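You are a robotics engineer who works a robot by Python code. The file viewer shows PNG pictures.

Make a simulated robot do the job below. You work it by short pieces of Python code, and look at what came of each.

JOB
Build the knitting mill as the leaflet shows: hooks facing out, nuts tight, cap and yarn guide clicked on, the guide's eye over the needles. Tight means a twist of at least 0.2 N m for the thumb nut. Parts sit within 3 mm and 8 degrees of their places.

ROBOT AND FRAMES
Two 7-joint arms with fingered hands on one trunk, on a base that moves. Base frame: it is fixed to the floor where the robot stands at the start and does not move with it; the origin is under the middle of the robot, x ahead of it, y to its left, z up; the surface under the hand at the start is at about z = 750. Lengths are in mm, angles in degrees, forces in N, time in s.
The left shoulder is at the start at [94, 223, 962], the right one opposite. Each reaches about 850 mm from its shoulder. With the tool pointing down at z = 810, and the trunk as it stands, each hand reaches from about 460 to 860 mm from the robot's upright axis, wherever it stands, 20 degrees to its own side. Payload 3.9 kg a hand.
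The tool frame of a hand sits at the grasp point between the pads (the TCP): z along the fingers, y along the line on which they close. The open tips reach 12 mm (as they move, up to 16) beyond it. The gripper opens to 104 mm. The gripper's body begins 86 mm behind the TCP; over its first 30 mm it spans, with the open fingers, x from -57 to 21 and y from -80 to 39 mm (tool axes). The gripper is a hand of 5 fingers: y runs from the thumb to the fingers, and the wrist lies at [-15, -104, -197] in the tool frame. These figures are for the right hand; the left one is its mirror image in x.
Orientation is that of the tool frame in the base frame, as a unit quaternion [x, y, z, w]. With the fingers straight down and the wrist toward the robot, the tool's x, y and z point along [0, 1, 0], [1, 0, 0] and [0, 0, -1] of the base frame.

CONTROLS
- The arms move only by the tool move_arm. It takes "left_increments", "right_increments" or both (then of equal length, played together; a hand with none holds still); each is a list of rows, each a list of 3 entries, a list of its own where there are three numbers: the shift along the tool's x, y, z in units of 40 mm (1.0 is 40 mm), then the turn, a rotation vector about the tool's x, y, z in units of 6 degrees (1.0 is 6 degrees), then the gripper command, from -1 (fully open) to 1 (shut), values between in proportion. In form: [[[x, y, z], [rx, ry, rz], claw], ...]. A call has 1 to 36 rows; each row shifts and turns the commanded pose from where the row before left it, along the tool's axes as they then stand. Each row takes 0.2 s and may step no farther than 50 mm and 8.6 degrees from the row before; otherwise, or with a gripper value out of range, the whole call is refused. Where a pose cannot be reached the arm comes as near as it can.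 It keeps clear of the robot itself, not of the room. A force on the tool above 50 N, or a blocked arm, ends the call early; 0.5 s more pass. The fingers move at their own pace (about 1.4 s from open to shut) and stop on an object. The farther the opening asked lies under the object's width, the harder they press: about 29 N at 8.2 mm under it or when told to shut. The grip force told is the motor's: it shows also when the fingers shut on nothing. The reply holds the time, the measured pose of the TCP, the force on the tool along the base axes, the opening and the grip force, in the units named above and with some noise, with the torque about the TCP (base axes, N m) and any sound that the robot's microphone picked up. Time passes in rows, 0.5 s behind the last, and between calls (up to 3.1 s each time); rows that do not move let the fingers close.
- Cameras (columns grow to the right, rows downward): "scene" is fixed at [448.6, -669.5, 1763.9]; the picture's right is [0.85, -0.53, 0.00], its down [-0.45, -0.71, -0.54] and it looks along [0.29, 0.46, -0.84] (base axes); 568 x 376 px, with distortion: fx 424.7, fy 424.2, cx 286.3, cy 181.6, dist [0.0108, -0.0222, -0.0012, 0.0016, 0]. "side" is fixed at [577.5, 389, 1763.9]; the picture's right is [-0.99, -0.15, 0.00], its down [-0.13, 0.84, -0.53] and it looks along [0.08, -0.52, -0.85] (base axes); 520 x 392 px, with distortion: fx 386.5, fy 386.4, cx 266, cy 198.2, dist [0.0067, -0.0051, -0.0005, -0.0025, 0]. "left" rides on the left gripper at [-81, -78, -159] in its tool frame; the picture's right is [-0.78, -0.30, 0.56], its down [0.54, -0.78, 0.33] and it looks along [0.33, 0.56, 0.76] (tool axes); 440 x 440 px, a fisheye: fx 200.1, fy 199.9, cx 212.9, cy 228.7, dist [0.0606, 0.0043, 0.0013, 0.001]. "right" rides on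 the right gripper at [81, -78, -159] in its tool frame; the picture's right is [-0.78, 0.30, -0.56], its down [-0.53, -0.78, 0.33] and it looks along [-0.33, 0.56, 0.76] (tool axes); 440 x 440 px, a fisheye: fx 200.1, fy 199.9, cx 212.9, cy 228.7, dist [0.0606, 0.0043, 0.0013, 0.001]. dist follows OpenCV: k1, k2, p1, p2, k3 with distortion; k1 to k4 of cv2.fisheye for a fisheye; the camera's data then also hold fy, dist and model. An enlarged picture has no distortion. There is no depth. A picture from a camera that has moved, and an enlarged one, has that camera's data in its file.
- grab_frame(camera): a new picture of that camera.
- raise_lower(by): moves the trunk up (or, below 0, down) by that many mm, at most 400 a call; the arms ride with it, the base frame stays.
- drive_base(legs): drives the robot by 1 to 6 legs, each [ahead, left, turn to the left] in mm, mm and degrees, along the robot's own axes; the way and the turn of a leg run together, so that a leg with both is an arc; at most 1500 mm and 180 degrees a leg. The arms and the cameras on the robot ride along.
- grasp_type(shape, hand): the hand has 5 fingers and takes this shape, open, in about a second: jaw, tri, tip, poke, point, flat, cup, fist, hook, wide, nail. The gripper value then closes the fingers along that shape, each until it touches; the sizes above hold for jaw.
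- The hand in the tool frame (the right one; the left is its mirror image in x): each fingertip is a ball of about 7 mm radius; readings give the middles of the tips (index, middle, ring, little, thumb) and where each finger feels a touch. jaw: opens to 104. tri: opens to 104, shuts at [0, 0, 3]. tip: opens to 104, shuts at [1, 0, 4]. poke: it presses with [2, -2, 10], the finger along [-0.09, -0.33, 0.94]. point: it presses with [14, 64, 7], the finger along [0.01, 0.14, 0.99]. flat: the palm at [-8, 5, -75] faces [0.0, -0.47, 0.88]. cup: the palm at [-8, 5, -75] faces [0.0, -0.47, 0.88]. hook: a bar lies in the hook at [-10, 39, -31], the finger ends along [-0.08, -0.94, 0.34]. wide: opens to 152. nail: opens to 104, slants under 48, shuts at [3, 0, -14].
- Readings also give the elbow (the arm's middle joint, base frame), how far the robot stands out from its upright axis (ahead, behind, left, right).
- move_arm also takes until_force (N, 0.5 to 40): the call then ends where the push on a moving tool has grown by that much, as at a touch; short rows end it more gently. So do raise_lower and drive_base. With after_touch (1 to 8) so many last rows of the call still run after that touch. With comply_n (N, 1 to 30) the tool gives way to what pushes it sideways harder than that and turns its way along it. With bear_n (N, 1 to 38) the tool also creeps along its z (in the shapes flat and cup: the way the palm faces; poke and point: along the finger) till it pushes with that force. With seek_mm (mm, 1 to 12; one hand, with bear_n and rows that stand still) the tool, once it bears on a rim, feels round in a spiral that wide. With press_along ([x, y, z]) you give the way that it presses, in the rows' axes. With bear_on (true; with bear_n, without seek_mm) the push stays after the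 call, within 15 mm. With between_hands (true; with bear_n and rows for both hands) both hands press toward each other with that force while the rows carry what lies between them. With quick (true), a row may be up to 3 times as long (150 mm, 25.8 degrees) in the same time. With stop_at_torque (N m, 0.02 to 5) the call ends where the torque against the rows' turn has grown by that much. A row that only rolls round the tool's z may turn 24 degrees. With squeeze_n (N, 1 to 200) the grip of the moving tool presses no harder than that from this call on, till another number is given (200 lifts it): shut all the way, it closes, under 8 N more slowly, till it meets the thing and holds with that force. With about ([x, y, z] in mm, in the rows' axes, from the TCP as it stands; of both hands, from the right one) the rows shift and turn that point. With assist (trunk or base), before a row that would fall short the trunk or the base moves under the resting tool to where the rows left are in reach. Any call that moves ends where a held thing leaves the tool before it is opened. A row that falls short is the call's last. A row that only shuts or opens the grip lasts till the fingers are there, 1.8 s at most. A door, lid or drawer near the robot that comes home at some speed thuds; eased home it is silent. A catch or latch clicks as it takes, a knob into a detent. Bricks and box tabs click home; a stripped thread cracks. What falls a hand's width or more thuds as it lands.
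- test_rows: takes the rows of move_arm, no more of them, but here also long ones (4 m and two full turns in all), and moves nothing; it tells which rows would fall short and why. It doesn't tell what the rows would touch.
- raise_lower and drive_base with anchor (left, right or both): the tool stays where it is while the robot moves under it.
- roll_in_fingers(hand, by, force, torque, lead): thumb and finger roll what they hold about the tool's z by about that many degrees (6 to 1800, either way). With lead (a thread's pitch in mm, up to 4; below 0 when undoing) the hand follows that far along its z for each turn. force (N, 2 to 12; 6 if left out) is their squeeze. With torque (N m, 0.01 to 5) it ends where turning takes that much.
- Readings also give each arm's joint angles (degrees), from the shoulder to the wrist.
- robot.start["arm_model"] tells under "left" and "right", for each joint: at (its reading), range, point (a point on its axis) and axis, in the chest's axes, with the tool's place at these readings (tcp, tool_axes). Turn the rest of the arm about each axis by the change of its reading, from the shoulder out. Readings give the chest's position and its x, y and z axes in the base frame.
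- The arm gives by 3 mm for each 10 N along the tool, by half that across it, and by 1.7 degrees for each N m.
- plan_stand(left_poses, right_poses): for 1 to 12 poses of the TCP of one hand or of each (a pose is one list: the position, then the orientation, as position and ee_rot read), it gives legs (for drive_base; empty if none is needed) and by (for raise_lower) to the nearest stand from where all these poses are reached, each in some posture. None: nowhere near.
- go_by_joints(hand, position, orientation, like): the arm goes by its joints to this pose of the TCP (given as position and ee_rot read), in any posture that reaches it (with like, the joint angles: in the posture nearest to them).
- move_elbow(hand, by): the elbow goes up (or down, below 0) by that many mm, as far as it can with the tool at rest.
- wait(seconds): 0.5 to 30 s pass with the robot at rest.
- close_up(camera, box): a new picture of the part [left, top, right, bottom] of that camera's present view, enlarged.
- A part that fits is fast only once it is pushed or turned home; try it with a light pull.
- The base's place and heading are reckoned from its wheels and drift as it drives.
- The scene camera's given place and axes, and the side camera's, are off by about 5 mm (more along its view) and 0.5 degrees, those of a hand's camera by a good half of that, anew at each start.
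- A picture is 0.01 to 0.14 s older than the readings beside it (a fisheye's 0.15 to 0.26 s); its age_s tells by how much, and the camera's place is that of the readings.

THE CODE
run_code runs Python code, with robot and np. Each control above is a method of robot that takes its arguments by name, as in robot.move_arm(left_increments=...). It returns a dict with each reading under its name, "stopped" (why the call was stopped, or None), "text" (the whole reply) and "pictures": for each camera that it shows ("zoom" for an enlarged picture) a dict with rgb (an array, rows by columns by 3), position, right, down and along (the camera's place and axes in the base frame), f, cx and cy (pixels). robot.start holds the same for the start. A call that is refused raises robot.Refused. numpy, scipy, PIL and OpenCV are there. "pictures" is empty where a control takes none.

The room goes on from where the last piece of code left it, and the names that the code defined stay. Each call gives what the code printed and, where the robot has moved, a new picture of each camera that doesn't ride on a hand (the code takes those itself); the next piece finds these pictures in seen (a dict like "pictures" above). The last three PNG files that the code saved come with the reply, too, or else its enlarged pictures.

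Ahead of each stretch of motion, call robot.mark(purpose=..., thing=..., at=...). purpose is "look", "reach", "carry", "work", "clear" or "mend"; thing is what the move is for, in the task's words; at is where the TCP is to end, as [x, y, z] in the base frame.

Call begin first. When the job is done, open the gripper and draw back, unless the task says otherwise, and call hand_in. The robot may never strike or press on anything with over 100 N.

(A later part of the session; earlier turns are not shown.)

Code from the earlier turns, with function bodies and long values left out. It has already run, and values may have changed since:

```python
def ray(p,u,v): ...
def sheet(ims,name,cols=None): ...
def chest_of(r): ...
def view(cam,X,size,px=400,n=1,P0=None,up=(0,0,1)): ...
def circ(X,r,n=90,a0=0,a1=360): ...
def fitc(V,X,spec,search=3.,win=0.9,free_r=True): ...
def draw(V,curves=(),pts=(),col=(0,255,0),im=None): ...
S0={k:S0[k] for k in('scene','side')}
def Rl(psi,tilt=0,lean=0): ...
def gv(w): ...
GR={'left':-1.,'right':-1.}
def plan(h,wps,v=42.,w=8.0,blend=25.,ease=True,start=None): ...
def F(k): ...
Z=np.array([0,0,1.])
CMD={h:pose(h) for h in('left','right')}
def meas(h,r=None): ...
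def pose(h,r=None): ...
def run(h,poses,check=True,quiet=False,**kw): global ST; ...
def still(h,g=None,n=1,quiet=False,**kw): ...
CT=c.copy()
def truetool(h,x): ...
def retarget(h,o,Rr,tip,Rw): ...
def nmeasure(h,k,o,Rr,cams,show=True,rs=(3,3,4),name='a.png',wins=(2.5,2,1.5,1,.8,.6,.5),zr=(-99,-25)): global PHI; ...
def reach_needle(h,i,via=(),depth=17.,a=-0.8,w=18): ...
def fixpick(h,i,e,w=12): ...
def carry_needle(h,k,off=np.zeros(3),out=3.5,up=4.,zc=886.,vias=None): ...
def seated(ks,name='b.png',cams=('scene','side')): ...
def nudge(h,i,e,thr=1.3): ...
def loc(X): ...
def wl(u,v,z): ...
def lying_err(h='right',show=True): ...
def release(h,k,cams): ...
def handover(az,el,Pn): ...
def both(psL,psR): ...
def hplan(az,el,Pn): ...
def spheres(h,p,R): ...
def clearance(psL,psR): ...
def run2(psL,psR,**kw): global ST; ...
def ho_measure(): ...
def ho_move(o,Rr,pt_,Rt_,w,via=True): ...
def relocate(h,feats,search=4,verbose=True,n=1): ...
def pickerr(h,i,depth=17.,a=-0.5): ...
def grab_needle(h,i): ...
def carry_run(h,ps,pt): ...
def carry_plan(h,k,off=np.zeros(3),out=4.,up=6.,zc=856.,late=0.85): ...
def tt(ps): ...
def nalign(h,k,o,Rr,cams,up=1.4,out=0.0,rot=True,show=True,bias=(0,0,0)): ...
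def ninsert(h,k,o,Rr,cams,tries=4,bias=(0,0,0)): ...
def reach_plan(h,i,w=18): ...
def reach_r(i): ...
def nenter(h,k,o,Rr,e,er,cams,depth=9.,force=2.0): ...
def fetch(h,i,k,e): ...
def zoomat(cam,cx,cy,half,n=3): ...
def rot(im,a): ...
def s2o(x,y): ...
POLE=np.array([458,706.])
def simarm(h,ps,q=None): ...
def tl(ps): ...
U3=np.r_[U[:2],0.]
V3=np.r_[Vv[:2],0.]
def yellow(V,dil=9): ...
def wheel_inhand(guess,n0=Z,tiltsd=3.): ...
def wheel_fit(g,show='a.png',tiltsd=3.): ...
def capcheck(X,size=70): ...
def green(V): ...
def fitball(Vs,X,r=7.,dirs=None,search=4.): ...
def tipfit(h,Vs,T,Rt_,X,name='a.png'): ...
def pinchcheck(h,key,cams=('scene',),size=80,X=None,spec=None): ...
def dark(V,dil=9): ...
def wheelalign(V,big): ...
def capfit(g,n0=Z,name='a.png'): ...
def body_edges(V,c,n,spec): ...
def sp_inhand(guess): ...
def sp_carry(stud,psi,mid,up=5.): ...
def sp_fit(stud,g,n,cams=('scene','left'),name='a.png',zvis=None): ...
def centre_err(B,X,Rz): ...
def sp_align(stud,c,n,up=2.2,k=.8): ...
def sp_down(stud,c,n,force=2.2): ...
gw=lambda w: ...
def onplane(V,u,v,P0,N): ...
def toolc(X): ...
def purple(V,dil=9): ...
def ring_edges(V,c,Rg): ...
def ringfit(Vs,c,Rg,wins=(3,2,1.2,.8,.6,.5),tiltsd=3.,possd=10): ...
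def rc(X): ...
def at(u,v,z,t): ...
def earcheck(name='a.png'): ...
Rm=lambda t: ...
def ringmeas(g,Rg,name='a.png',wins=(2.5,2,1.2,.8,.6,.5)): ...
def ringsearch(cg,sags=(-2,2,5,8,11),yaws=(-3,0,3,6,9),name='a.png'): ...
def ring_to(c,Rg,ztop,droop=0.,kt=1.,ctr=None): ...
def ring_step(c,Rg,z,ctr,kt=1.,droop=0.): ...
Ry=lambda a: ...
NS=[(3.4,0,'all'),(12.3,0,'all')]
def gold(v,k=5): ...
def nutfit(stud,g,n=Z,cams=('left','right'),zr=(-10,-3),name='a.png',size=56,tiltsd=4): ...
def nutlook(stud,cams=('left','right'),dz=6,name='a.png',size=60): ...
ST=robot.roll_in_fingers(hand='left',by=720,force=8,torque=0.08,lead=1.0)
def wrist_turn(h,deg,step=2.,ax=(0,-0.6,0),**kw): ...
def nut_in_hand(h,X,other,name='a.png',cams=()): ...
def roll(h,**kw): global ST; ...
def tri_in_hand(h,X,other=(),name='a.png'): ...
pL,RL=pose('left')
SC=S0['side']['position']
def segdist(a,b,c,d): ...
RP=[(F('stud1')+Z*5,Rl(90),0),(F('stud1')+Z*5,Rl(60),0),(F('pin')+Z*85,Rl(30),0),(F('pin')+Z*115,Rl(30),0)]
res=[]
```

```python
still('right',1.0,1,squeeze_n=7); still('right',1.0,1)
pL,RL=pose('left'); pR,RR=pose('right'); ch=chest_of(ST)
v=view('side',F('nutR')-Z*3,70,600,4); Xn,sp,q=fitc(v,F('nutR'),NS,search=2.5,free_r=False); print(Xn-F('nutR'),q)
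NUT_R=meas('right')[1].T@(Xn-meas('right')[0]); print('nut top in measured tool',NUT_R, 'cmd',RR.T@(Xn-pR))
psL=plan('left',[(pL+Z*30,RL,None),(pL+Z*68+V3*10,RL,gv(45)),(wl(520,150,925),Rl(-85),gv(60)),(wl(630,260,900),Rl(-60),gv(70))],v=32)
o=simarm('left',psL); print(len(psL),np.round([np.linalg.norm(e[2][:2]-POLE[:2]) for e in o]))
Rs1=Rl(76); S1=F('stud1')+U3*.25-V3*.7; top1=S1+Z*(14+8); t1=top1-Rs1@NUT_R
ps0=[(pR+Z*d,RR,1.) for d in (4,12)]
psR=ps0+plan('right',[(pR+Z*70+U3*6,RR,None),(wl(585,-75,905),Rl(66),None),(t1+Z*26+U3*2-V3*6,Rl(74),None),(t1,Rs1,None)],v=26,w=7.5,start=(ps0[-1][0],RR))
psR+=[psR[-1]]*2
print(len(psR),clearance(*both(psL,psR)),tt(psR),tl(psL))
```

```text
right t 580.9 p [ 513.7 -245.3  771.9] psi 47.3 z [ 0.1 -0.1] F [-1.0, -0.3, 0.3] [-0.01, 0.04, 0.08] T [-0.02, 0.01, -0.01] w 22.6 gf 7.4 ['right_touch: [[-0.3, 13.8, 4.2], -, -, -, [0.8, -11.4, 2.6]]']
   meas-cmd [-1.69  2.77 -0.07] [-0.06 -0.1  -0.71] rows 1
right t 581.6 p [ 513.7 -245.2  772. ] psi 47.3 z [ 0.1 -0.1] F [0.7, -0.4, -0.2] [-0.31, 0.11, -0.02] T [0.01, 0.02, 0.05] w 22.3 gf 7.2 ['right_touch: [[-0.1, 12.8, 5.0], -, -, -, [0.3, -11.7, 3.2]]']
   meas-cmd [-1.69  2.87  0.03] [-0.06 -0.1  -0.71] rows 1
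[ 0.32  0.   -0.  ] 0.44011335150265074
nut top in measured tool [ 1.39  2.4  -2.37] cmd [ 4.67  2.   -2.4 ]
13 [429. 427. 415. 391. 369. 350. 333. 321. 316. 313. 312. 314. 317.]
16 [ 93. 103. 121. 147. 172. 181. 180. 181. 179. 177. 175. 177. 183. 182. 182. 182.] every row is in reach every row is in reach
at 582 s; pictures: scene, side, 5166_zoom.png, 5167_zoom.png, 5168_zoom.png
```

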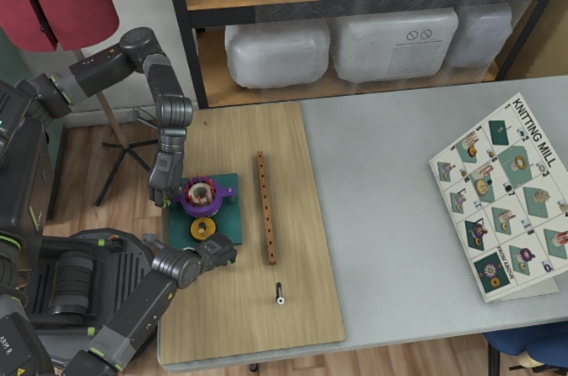

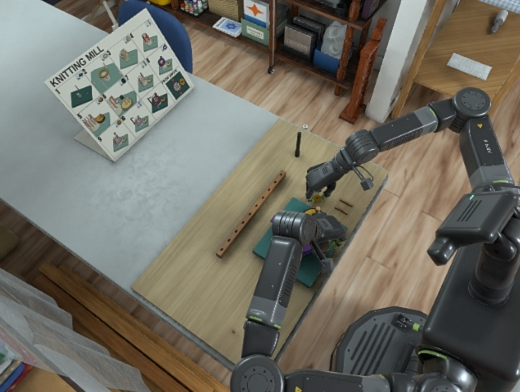

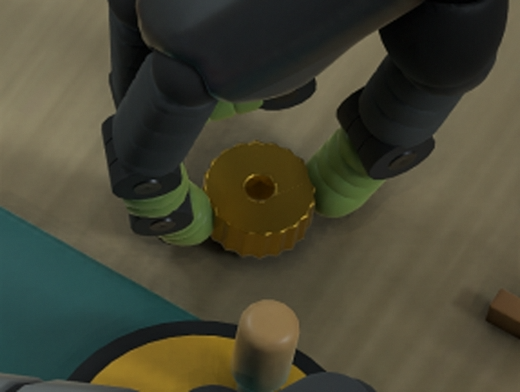

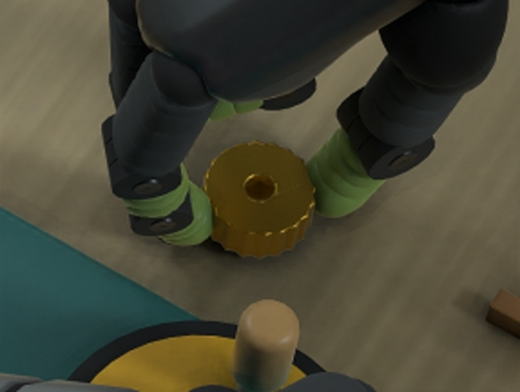

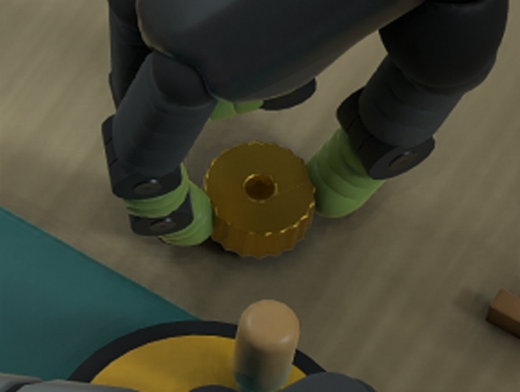

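```python
CMD['right']=(pR+np.array([-.8,2.8,0]),meas('right')[1]); pR,RR=pose('right')
ps0=[(pR+Z*d,RR,1.) for d in (4,12)]
psR=ps0+plan('right',[(pR+Z*70+U3*6,RR,None),(wl(585,-75,905),Rl(66),None),(t1+Z*26+U3*2-V3*6,Rl(74),None),(t1,Rs1,None)],v=26,w=7.5,start=(ps0[-1][0],RR))
psR+=[psR[-1]]*2
robot.mark(purpose='carry',thing='right thumb nut',at=[float(x) for x in t1])
run2(psL,psR)
Vs=[view(cm,S1+Z*6,70,600,3) for cm in('scene','side','left','right')]
sheet([draw(v,[circ(top1,12.5,30),circ(S1-Z,2.9,12)]) for v in Vs],'a.png',2)
```

```text
left t 585.8 p [774.4  99.8 899.4] psi -60.3 z [-0.2 -0.2] F [0.0, -0.4, 0.2] [-0.15, -0.26, -0.01] T [0.03, 0.02, -0.03] w 72.3 gf 0.0 ['right_touch: [[0.3, 13.3, 4.1], -, -, -, [1.0, -11.5, 2.9]]']
right t 585.8 p [ 623.7 -118.2  863.6] psi 76.1 z [0.1 0.1] F [-0.6, -0.4, 0.0] [-0.17, 0.24, -0.94] T [0.02, -0.03, -0.03] w 22.2 gf 7.8 ['right_touch: [[0.3, 13.3, 4.1], -, -, -, [1.0, -11.5, 2.9]]']
at 586 s; pictures: scene, side, a.png
```

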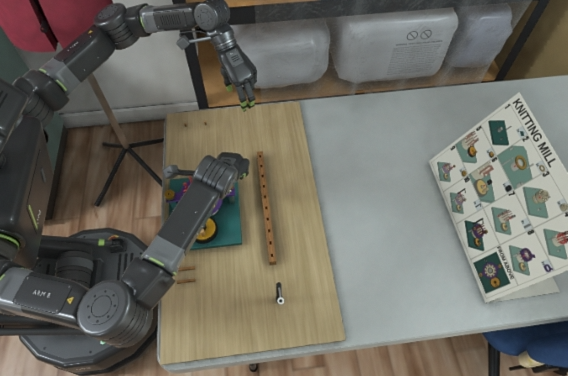

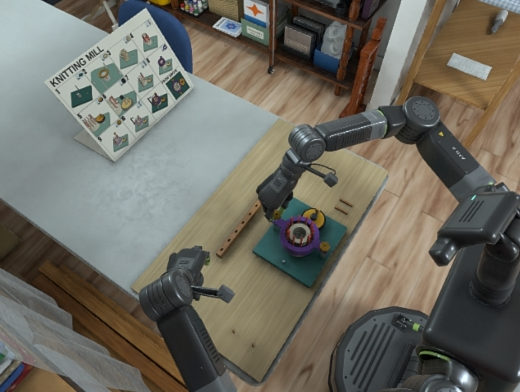

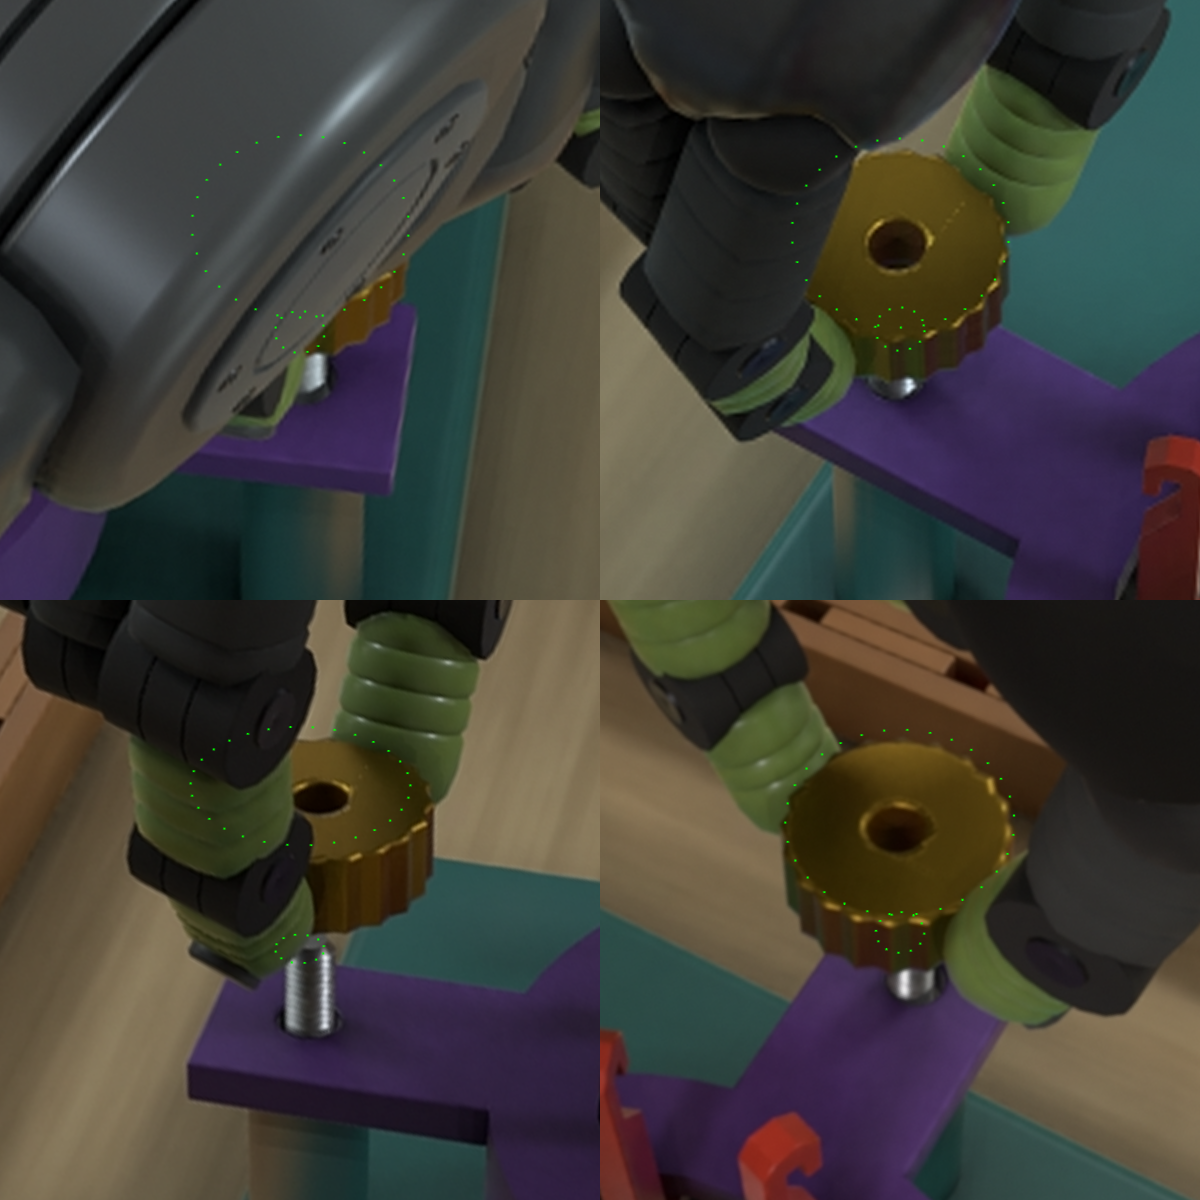

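```python
def axviews(S,cams,dz=5,size=40,px=640,name='a.png'):
    Vs=[view(cm,S+Z*dz,size,px,4) for cm in cams]; ims=[]
    for v in Vs:
        im=v['rgb'].copy(); im=np.clip(255*(im/255.)**.8,0,255).astype(np.uint8)
        for x in range(0,px,40): im[:8,x]=255; im[-8:,x]=255
        ims.append(im)
    sheet(ims,name,len(Vs)); return Vs
def axsolve(Vs,S,obs,zs=-11,zn=20):
    A=[];b=[]
    for v,(xs,ys,xn,yn) in zip(Vs,obs):
        e=np.cross(v['along'],Z); e/=np.linalg.norm(e)
        def at(x,y):
            o,d=ray(v,x,y); h=np.cross(Z,e); t=((S-o)@h)/(d@h); return o+d*t
        a,n_=at(xs,ys),at(xn,yn); A.append([e@U3,e@V3]); b.append((n_-a)@e); print('  dir',np.round(A[-1],2),'off %.2f'%b[-1],'dz %.1f'%(n_[2]-a[2]))
    x=np.linalg.lstsq(np.array(A),np.array(b),rcond=None)[0]; print('  offset u,v',x,'res',np.array(A)@x-b); return x
Vs=axviews(S1,('side','left','right'))
```

```text
at 586 s; pictures: a.png
```

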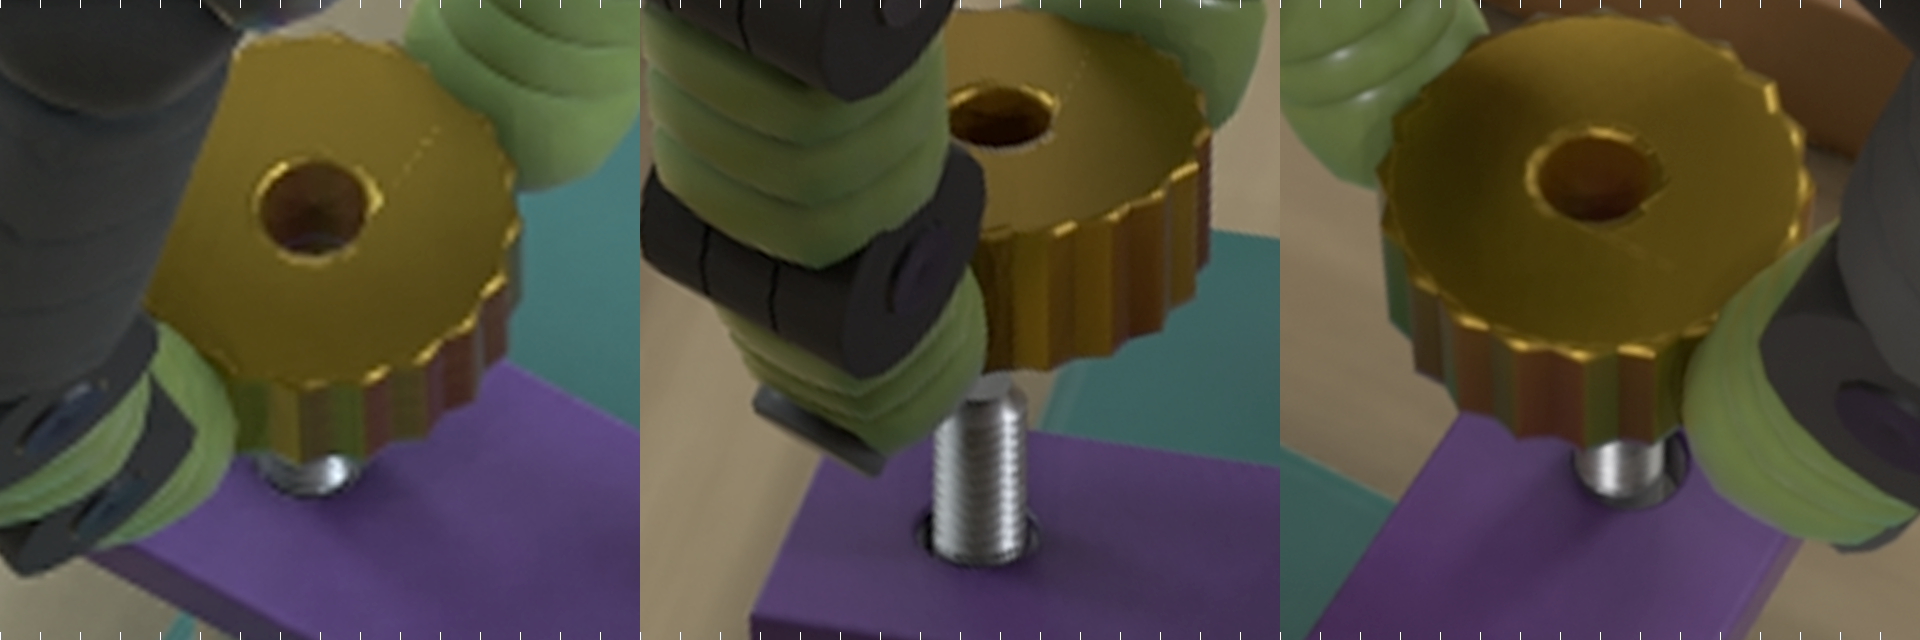

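```python
x=axsolve(Vs,S1,[(310,455,314,206),(980-640,535,998-640,118),(1620-1280,460,1596-1280,177)])
pR,RR=pose('right'); d=-U3*x[0]-V3*x[1]-Z*4
robot.mark(purpose='carry',thing='right thumb nut',at=[float(x) for x in pR+d-Z*12])
run('right',[(pR+d*np.array([.8,.8,.5]),RR,1.)]+[(pR+d,RR,1.)]*3,check=False)
Vs=axviews(S1,('side','left','right'),dz=2)
```

```text
dir [-0.87 -0.5 ] off 0.17 dz 32.1
  dir [-0.97 -0.23] off 0.93 dz 31.8
  dir [ 0.48 -0.88] off -1.52 dz 32.2
  offset u,v [-1.08  1.2 ] res [ 0.16 -0.16 -0.05]
right t 586.6 p [ 624.8 -120.6  860.9] psi 76.1 z [0.1 0.1] F [-0.2, 0.8, -1.1] [0.09, -0.04, -0.26] T [0.0, 0.04, 0.02] w 22.2 gf 6.9 ['right_touch: [[-0.5, 13.0, 4.3], -, -, -, [0.5, -12.0, 3.3]]']
   meas-cmd [ 0.23  2.09 -0.05] [ 0.07 -0.15  0.06] rows 4
at 587 s; pictures: scene, side, a.png
```

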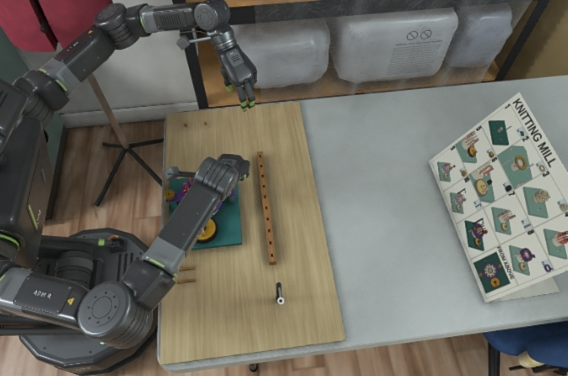

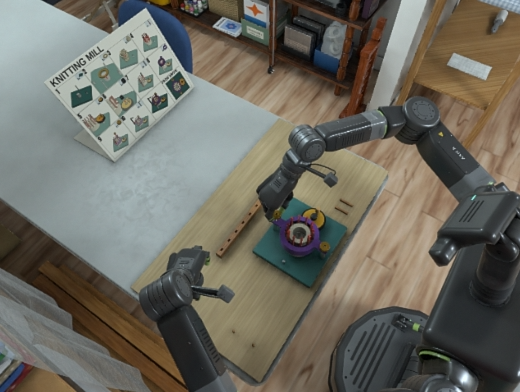

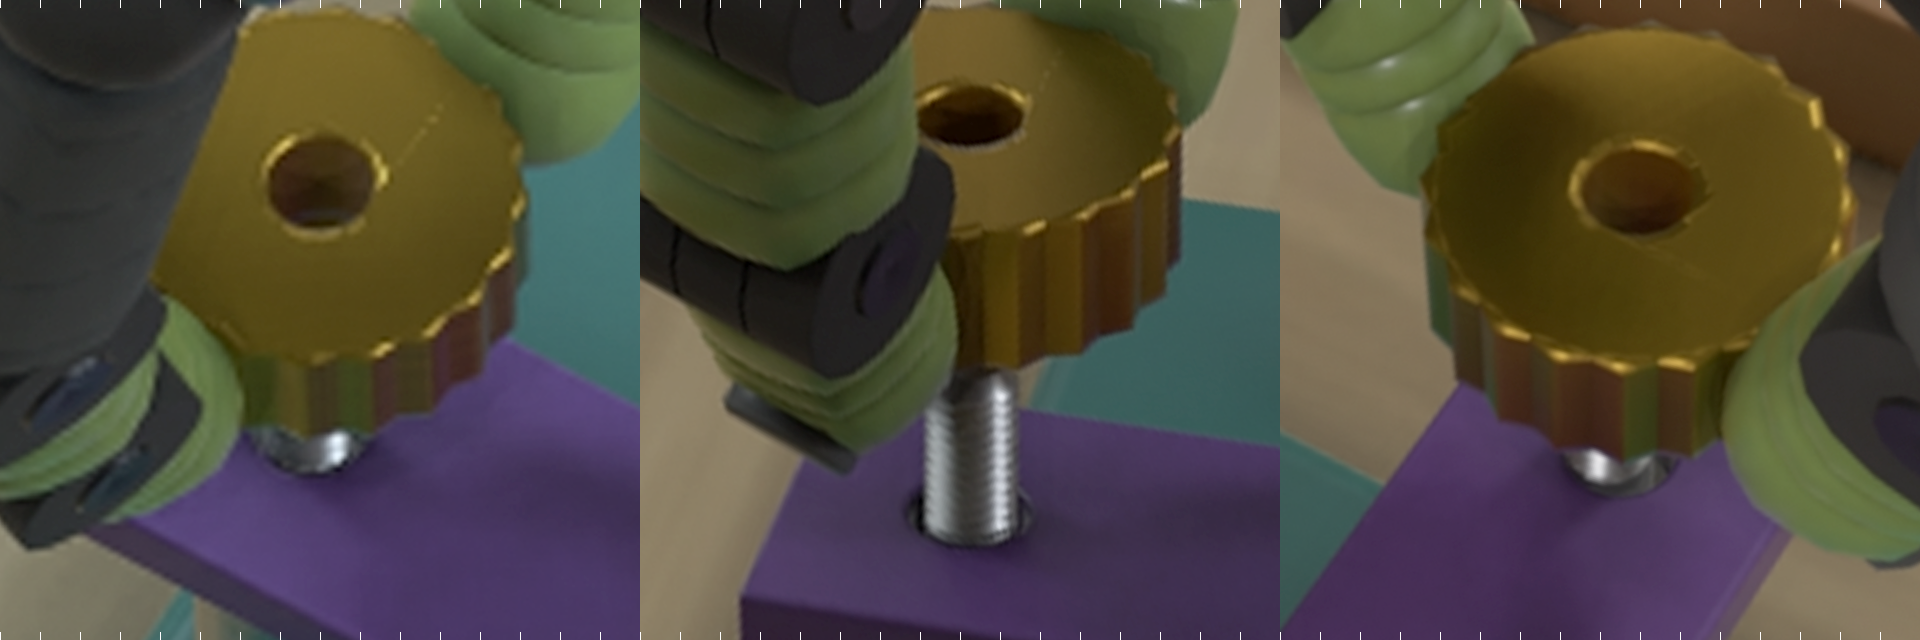

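```python
x=axsolve(Vs,S1,[(312,430,322,180),(970-640,515,970-640,116),(1610-1280,448,1638-1280,190)])
pR,RR=pose('right'); d=(-U3*x[0]-V3*x[1])*.85-Z*2.5
run('right',[(pR+d*np.array([.8,.8,.5]),RR,1.)]+[(pR+d,RR,1.)]*3,check=False)
Vs=axviews(S1,('side','left','right'),dz=1)
```

```text
dir [-0.87 -0.5 ] off 0.54 dz 32.2
  dir [-0.97 -0.23] off -0.13 dz 30.5
  dir [ 0.5  -0.87] off 1.62 dz 29.2
  offset u,v [ 0.43 -1.65] res [-0.08  0.09  0.03]
right t 587.8 p [ 624.6 -119.9  859. ] psi 76.1 z [0.1 0.1] F [-0.4, -0.1, 0.0] [-0.06, -0.08, -0.35] T [0.04, -0.02, -0.01] w 22.2 gf 7.0 ['right_touch: [[-0.9, 13.2, 4.1], -, -, -, [0.8, -12.2, 2.9]]']
   meas-cmd [-0.22  1.36  0.55] [ 0.07 -0.15  0.06] rows 4
at 588 s; pictures: scene, side, a.png
```

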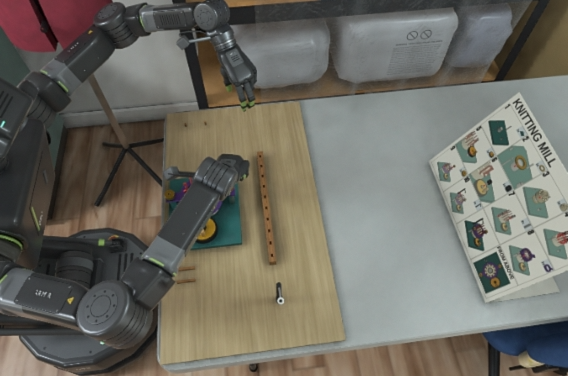

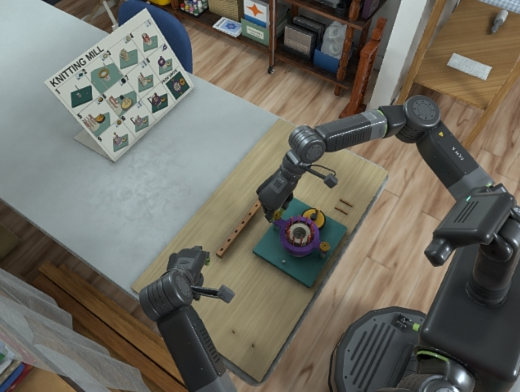

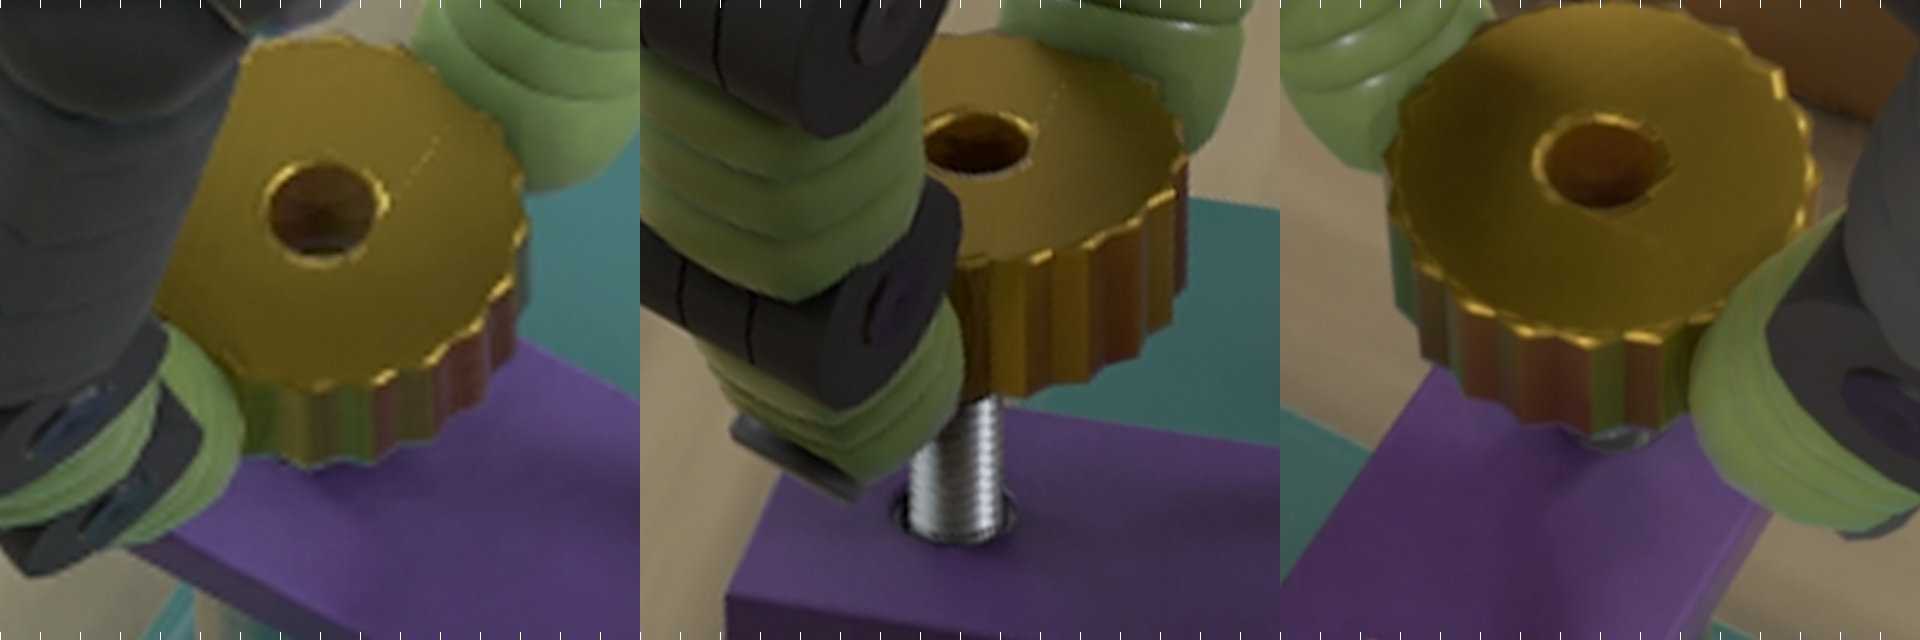

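```python
pR,RR=pose('right'); d=U3*.9+V3*.2
ps=[(pR+d*min(1,(i+1)/2)-Z*0.8*(i+1),RR,1.) for i in range(17)]
run('right',ps,check=False,until_force=2.5)
Vs=axviews(S1,('side','left','right'),dz=-1,size=50)
```

```text
right t 591.1 p [ 625.1 -119.4  848.5] psi 76.1 z [0.1 0.1] F [-0.4, 1.1, 1.4]  T [0.03, 0.0, 0.05] w 22.2 gf 7.2 ['right_touch: [[0.1, 13.1, 3.8], -, -, -, [0.6, -12.6, 2.9]]', 'stopped in row 14 (right hand): FORCE; ']
   meas-cmd [-0.63  2.05  0.  ] [ 0.07 -0.15  0.06] rows 17
at 591 s; pictures: scene, side, a.png
```

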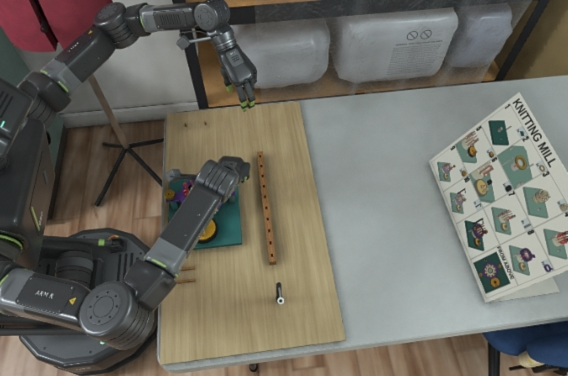

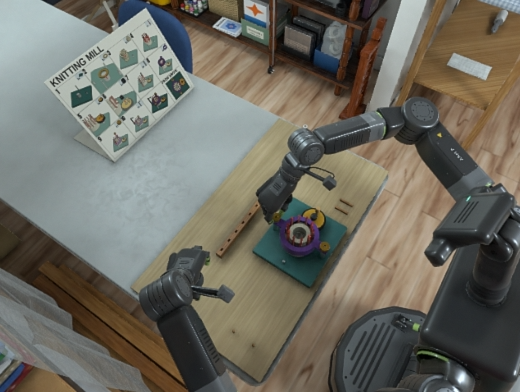

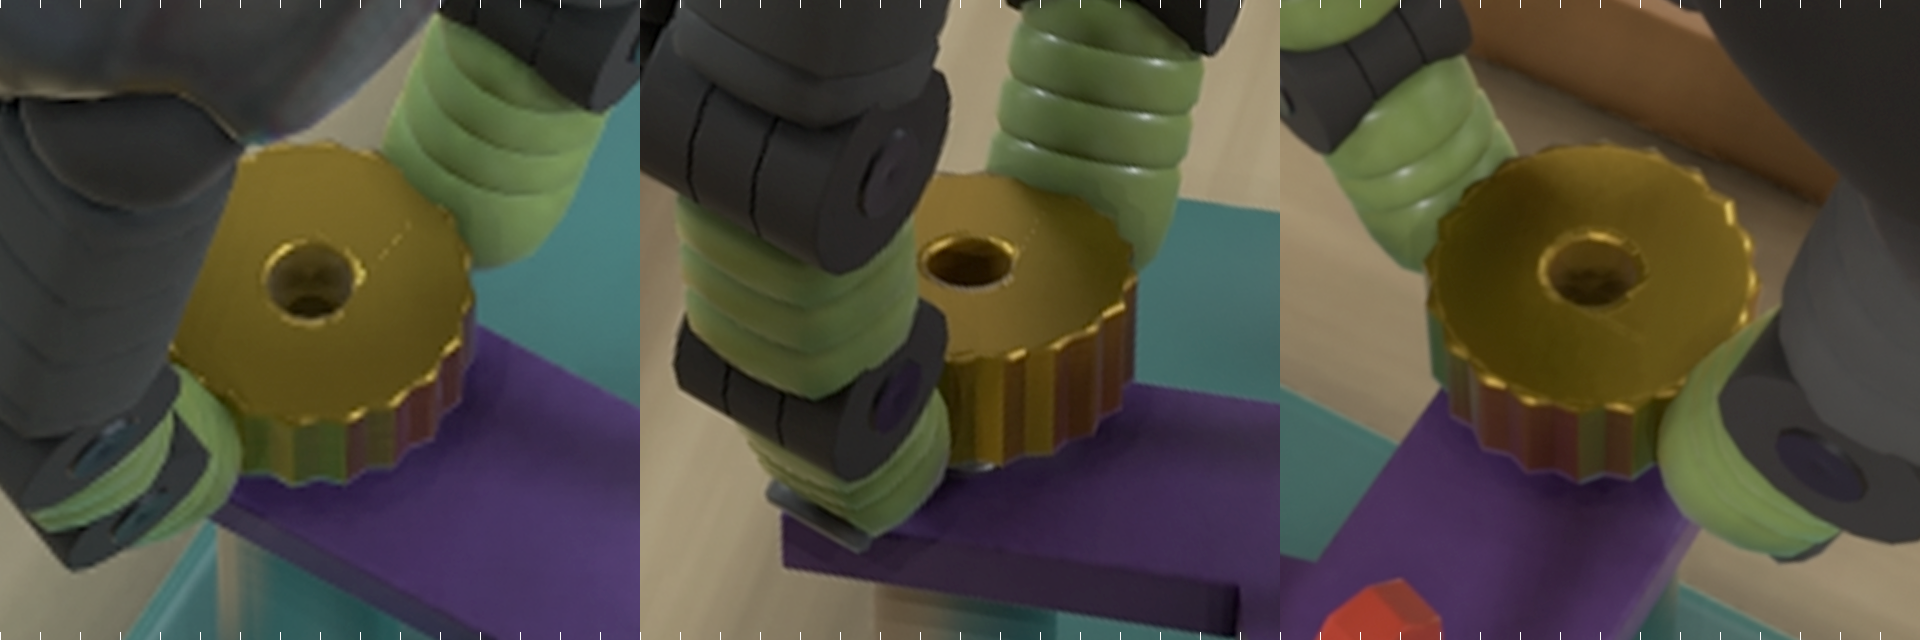

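```python
pR,RR=pose('right')
robot.mark(purpose='work',thing='right thumb nut',at=[float(x) for x in pR-Z*4])
roll('right',by=1200,force=8,torque=0.08,lead=1.25)
Vs=axviews(S1,('side','left','right'),dz=-1,size=50)
```

```text
right t 644.6 p [ 626.  -120.5  844.7] psi 75.9 z [0.1 0.1] F [-0.1, -0.2, 0.1]  T [0.02, 0.03, -0.03] w 30.6 gf 0.1 ['fingers rolled: 1140.0', 'strokes: 27', 'stopped: the twist at the wrist rose to the torque asked for']

fingers rolled: 1140.0
strokes: 27
stopped: the twist at the wrist rose to the torque asked for [[0.2, 21.6, 4.2], [-8.0, -2.6, -52.3], [-25.4, -5.4, -58.8], [-36.7, -6.4, -65.1], [1.2, -23.4, 2.8]]
at 645 s; pictures: scene, side, a.png
```

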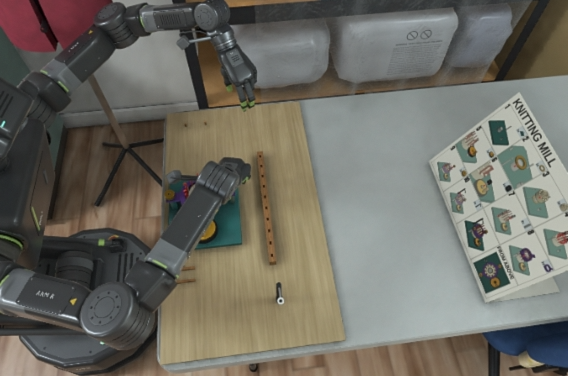

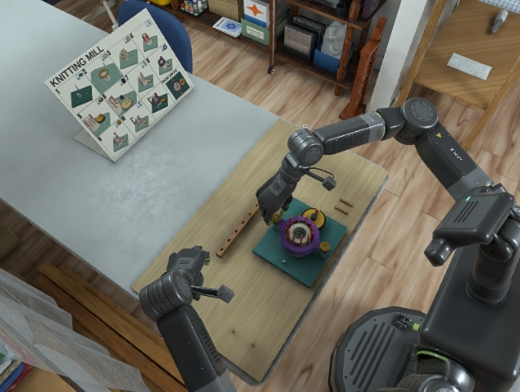

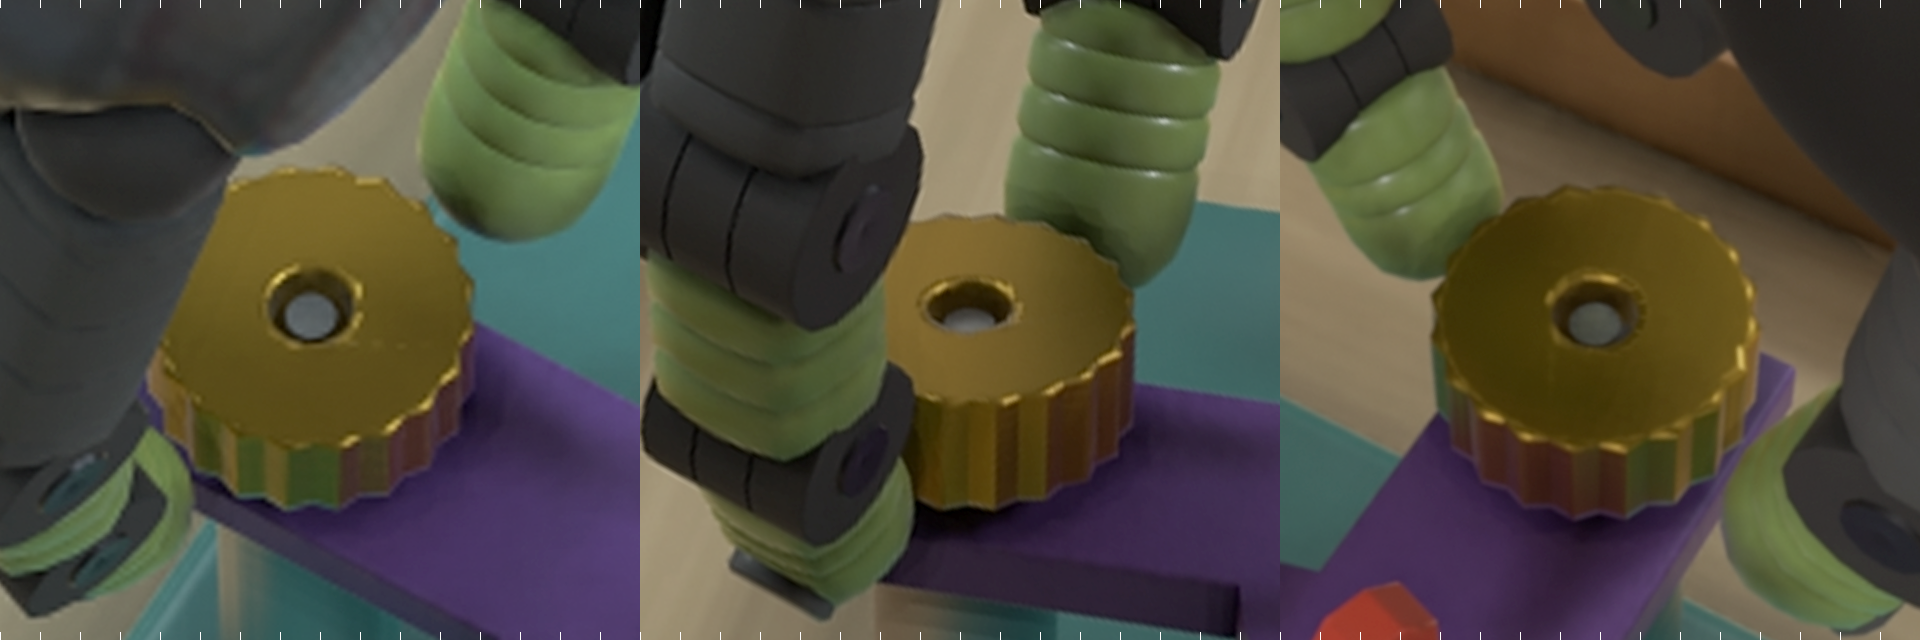

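```python
v=view('side',S1+Z*1.5,50,700,4); N1,sp,q=fitc(v,S1+Z*1.5,[(12.4,0,'all'),(3.6,0,'all')],search=2,free_r=False); print(loc(N1)-loc(S1),q)
V=view('right',N1,80,800,3); Xf,sp,q=fitc(V,N1,[(12.4,0,'all'),(3.6,0,'all')],search=3,free_r=False); W=dict(V); W['position']=V['position']+N1-Xf; print(Xf-N1,q)
VL=view('left',N1,80,800,3); Xl,sp,q=fitc(VL,N1,[(12.4,0,'all'),(3.6,0,'all')],search=3,free_r=False); WL=dict(VL); WL['position']=VL['position']+N1-Xl; print(Xl-N1,q)
pt_,Rt_=truetool('right',np.zeros(6)); pt_=pt_+N1-Xf; T=pt_+np.array(ST['right_fingertips'])@Rt_.T
B=tipfit('right',[view('side',N1,80,800,3),W],T,Rt_,N1)
```

```text
[0.21 0.6  1.5 ] 0.40900849284977703
[-2.01 -0.35  0.  ] 0.30948059551685037
[-1.27  1.37  0.  ] 0.3835597448793348
  tip 0 [-1.21 21.98  3.97] vs model [ 1.74  0.5  -3.66] 0.039
  tip 4 [ -0.31 -23.71   2.33] vs model [ 1.64 -0.18 -3.94] 0.047
at 645 s; pictures: a.png
```

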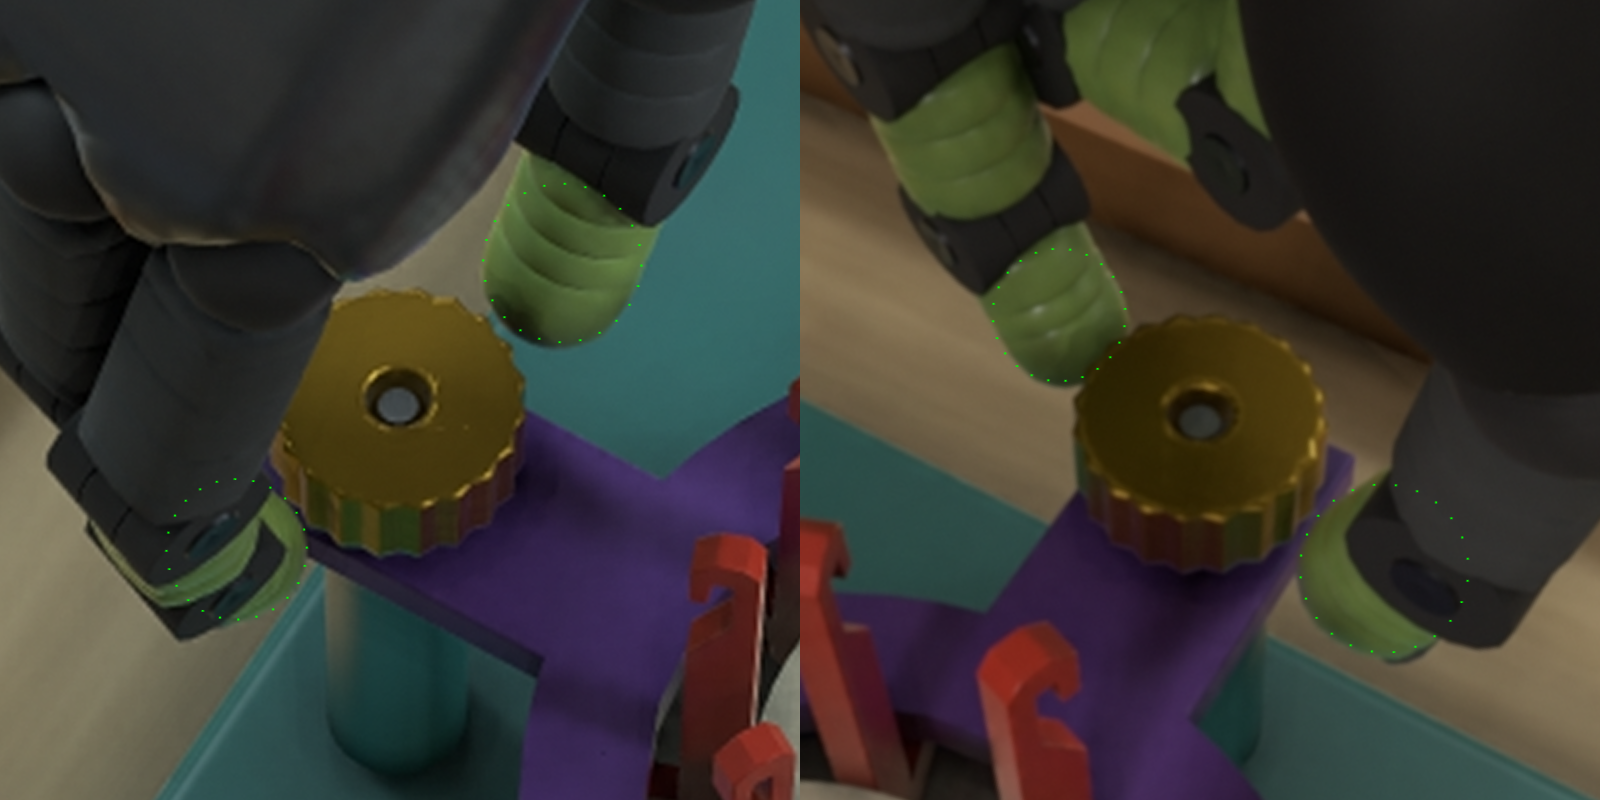

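```python
roll('right',by=150,force=12,torque=0.26,lead=1.25)
Vs=axviews(S1,('side','left','right'),dz=-1,size=50)
```

```text
right t 662.4 p [ 627.1 -126.   844.9] psi -1.4 z [ 0.2 -0. ] F [-0.3, 0.8, -0.1] [-1.24, -2.57, 0.45] T [0.03, 0.02, 0.0] w 33.3 gf 0.0 ['fingers rolled: 150.0', 'strokes: 4']

fingers rolled: 150.0
strokes: 4 [[-0.6, 23.8, 3.9], [-8.5, -4.4, -47.3], [-24.5, -6.7, -54.7], [-36.5, -7.1, -62.5], [0.1, -23.7, 3.0]]
at 664 s; pictures: scene, side, a.png
```

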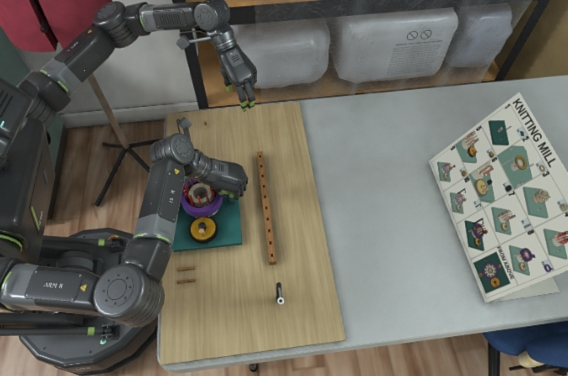

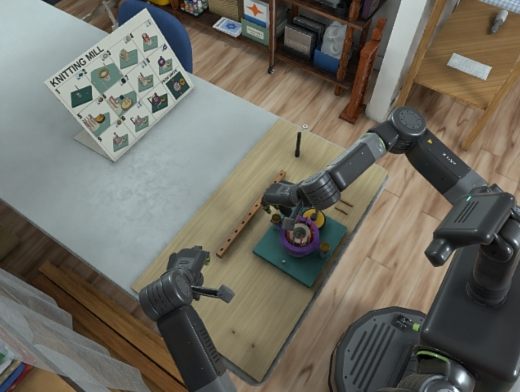

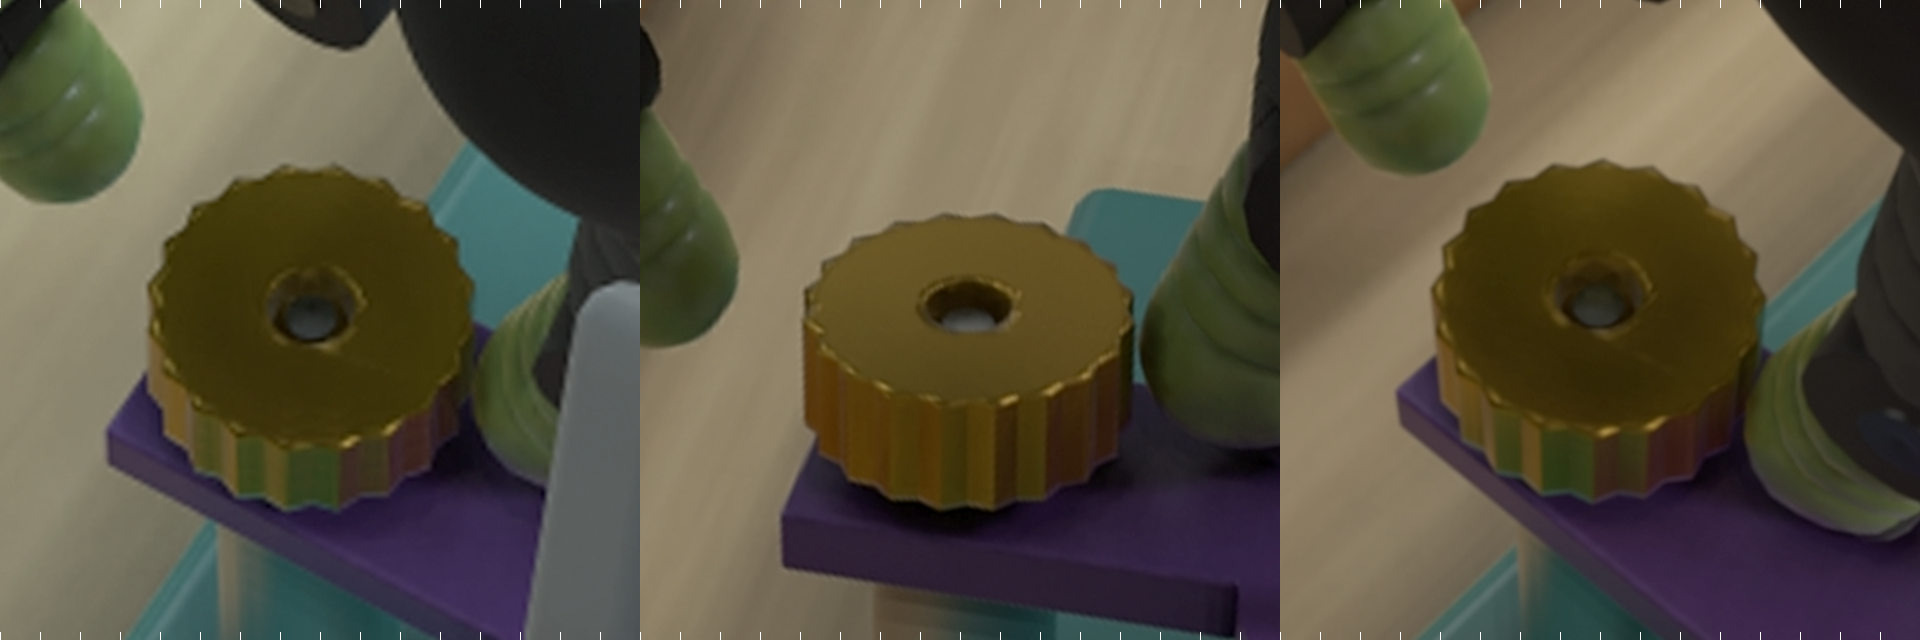

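```python
X0=CT+Z*15+U3*20
Vs=[view(cm,X0,150,800,3) for cm in ('scene','side','left','right')]
sheet([draw(v,[circ(np.r_[CT[:2],875.7],38,60)]) for v in Vs],'a.png',2)
r_=robot.test_rows(right_increments=[[[0,0,0],[0,0,0],GR['right']]]); print(r_['text'][:300])
```

```text
every row is in reach
right fingertips at the last pose, as now bent (base frame): [[648.0, -136.0, 841.0], [619.0, -132.0, 892.0], [609.0, -145.0, 900.0], [603.0, -154.0, 907.0], [605.0, -115.0, 842.0]]
at 670 s; pictures: scene, side, a.png
```

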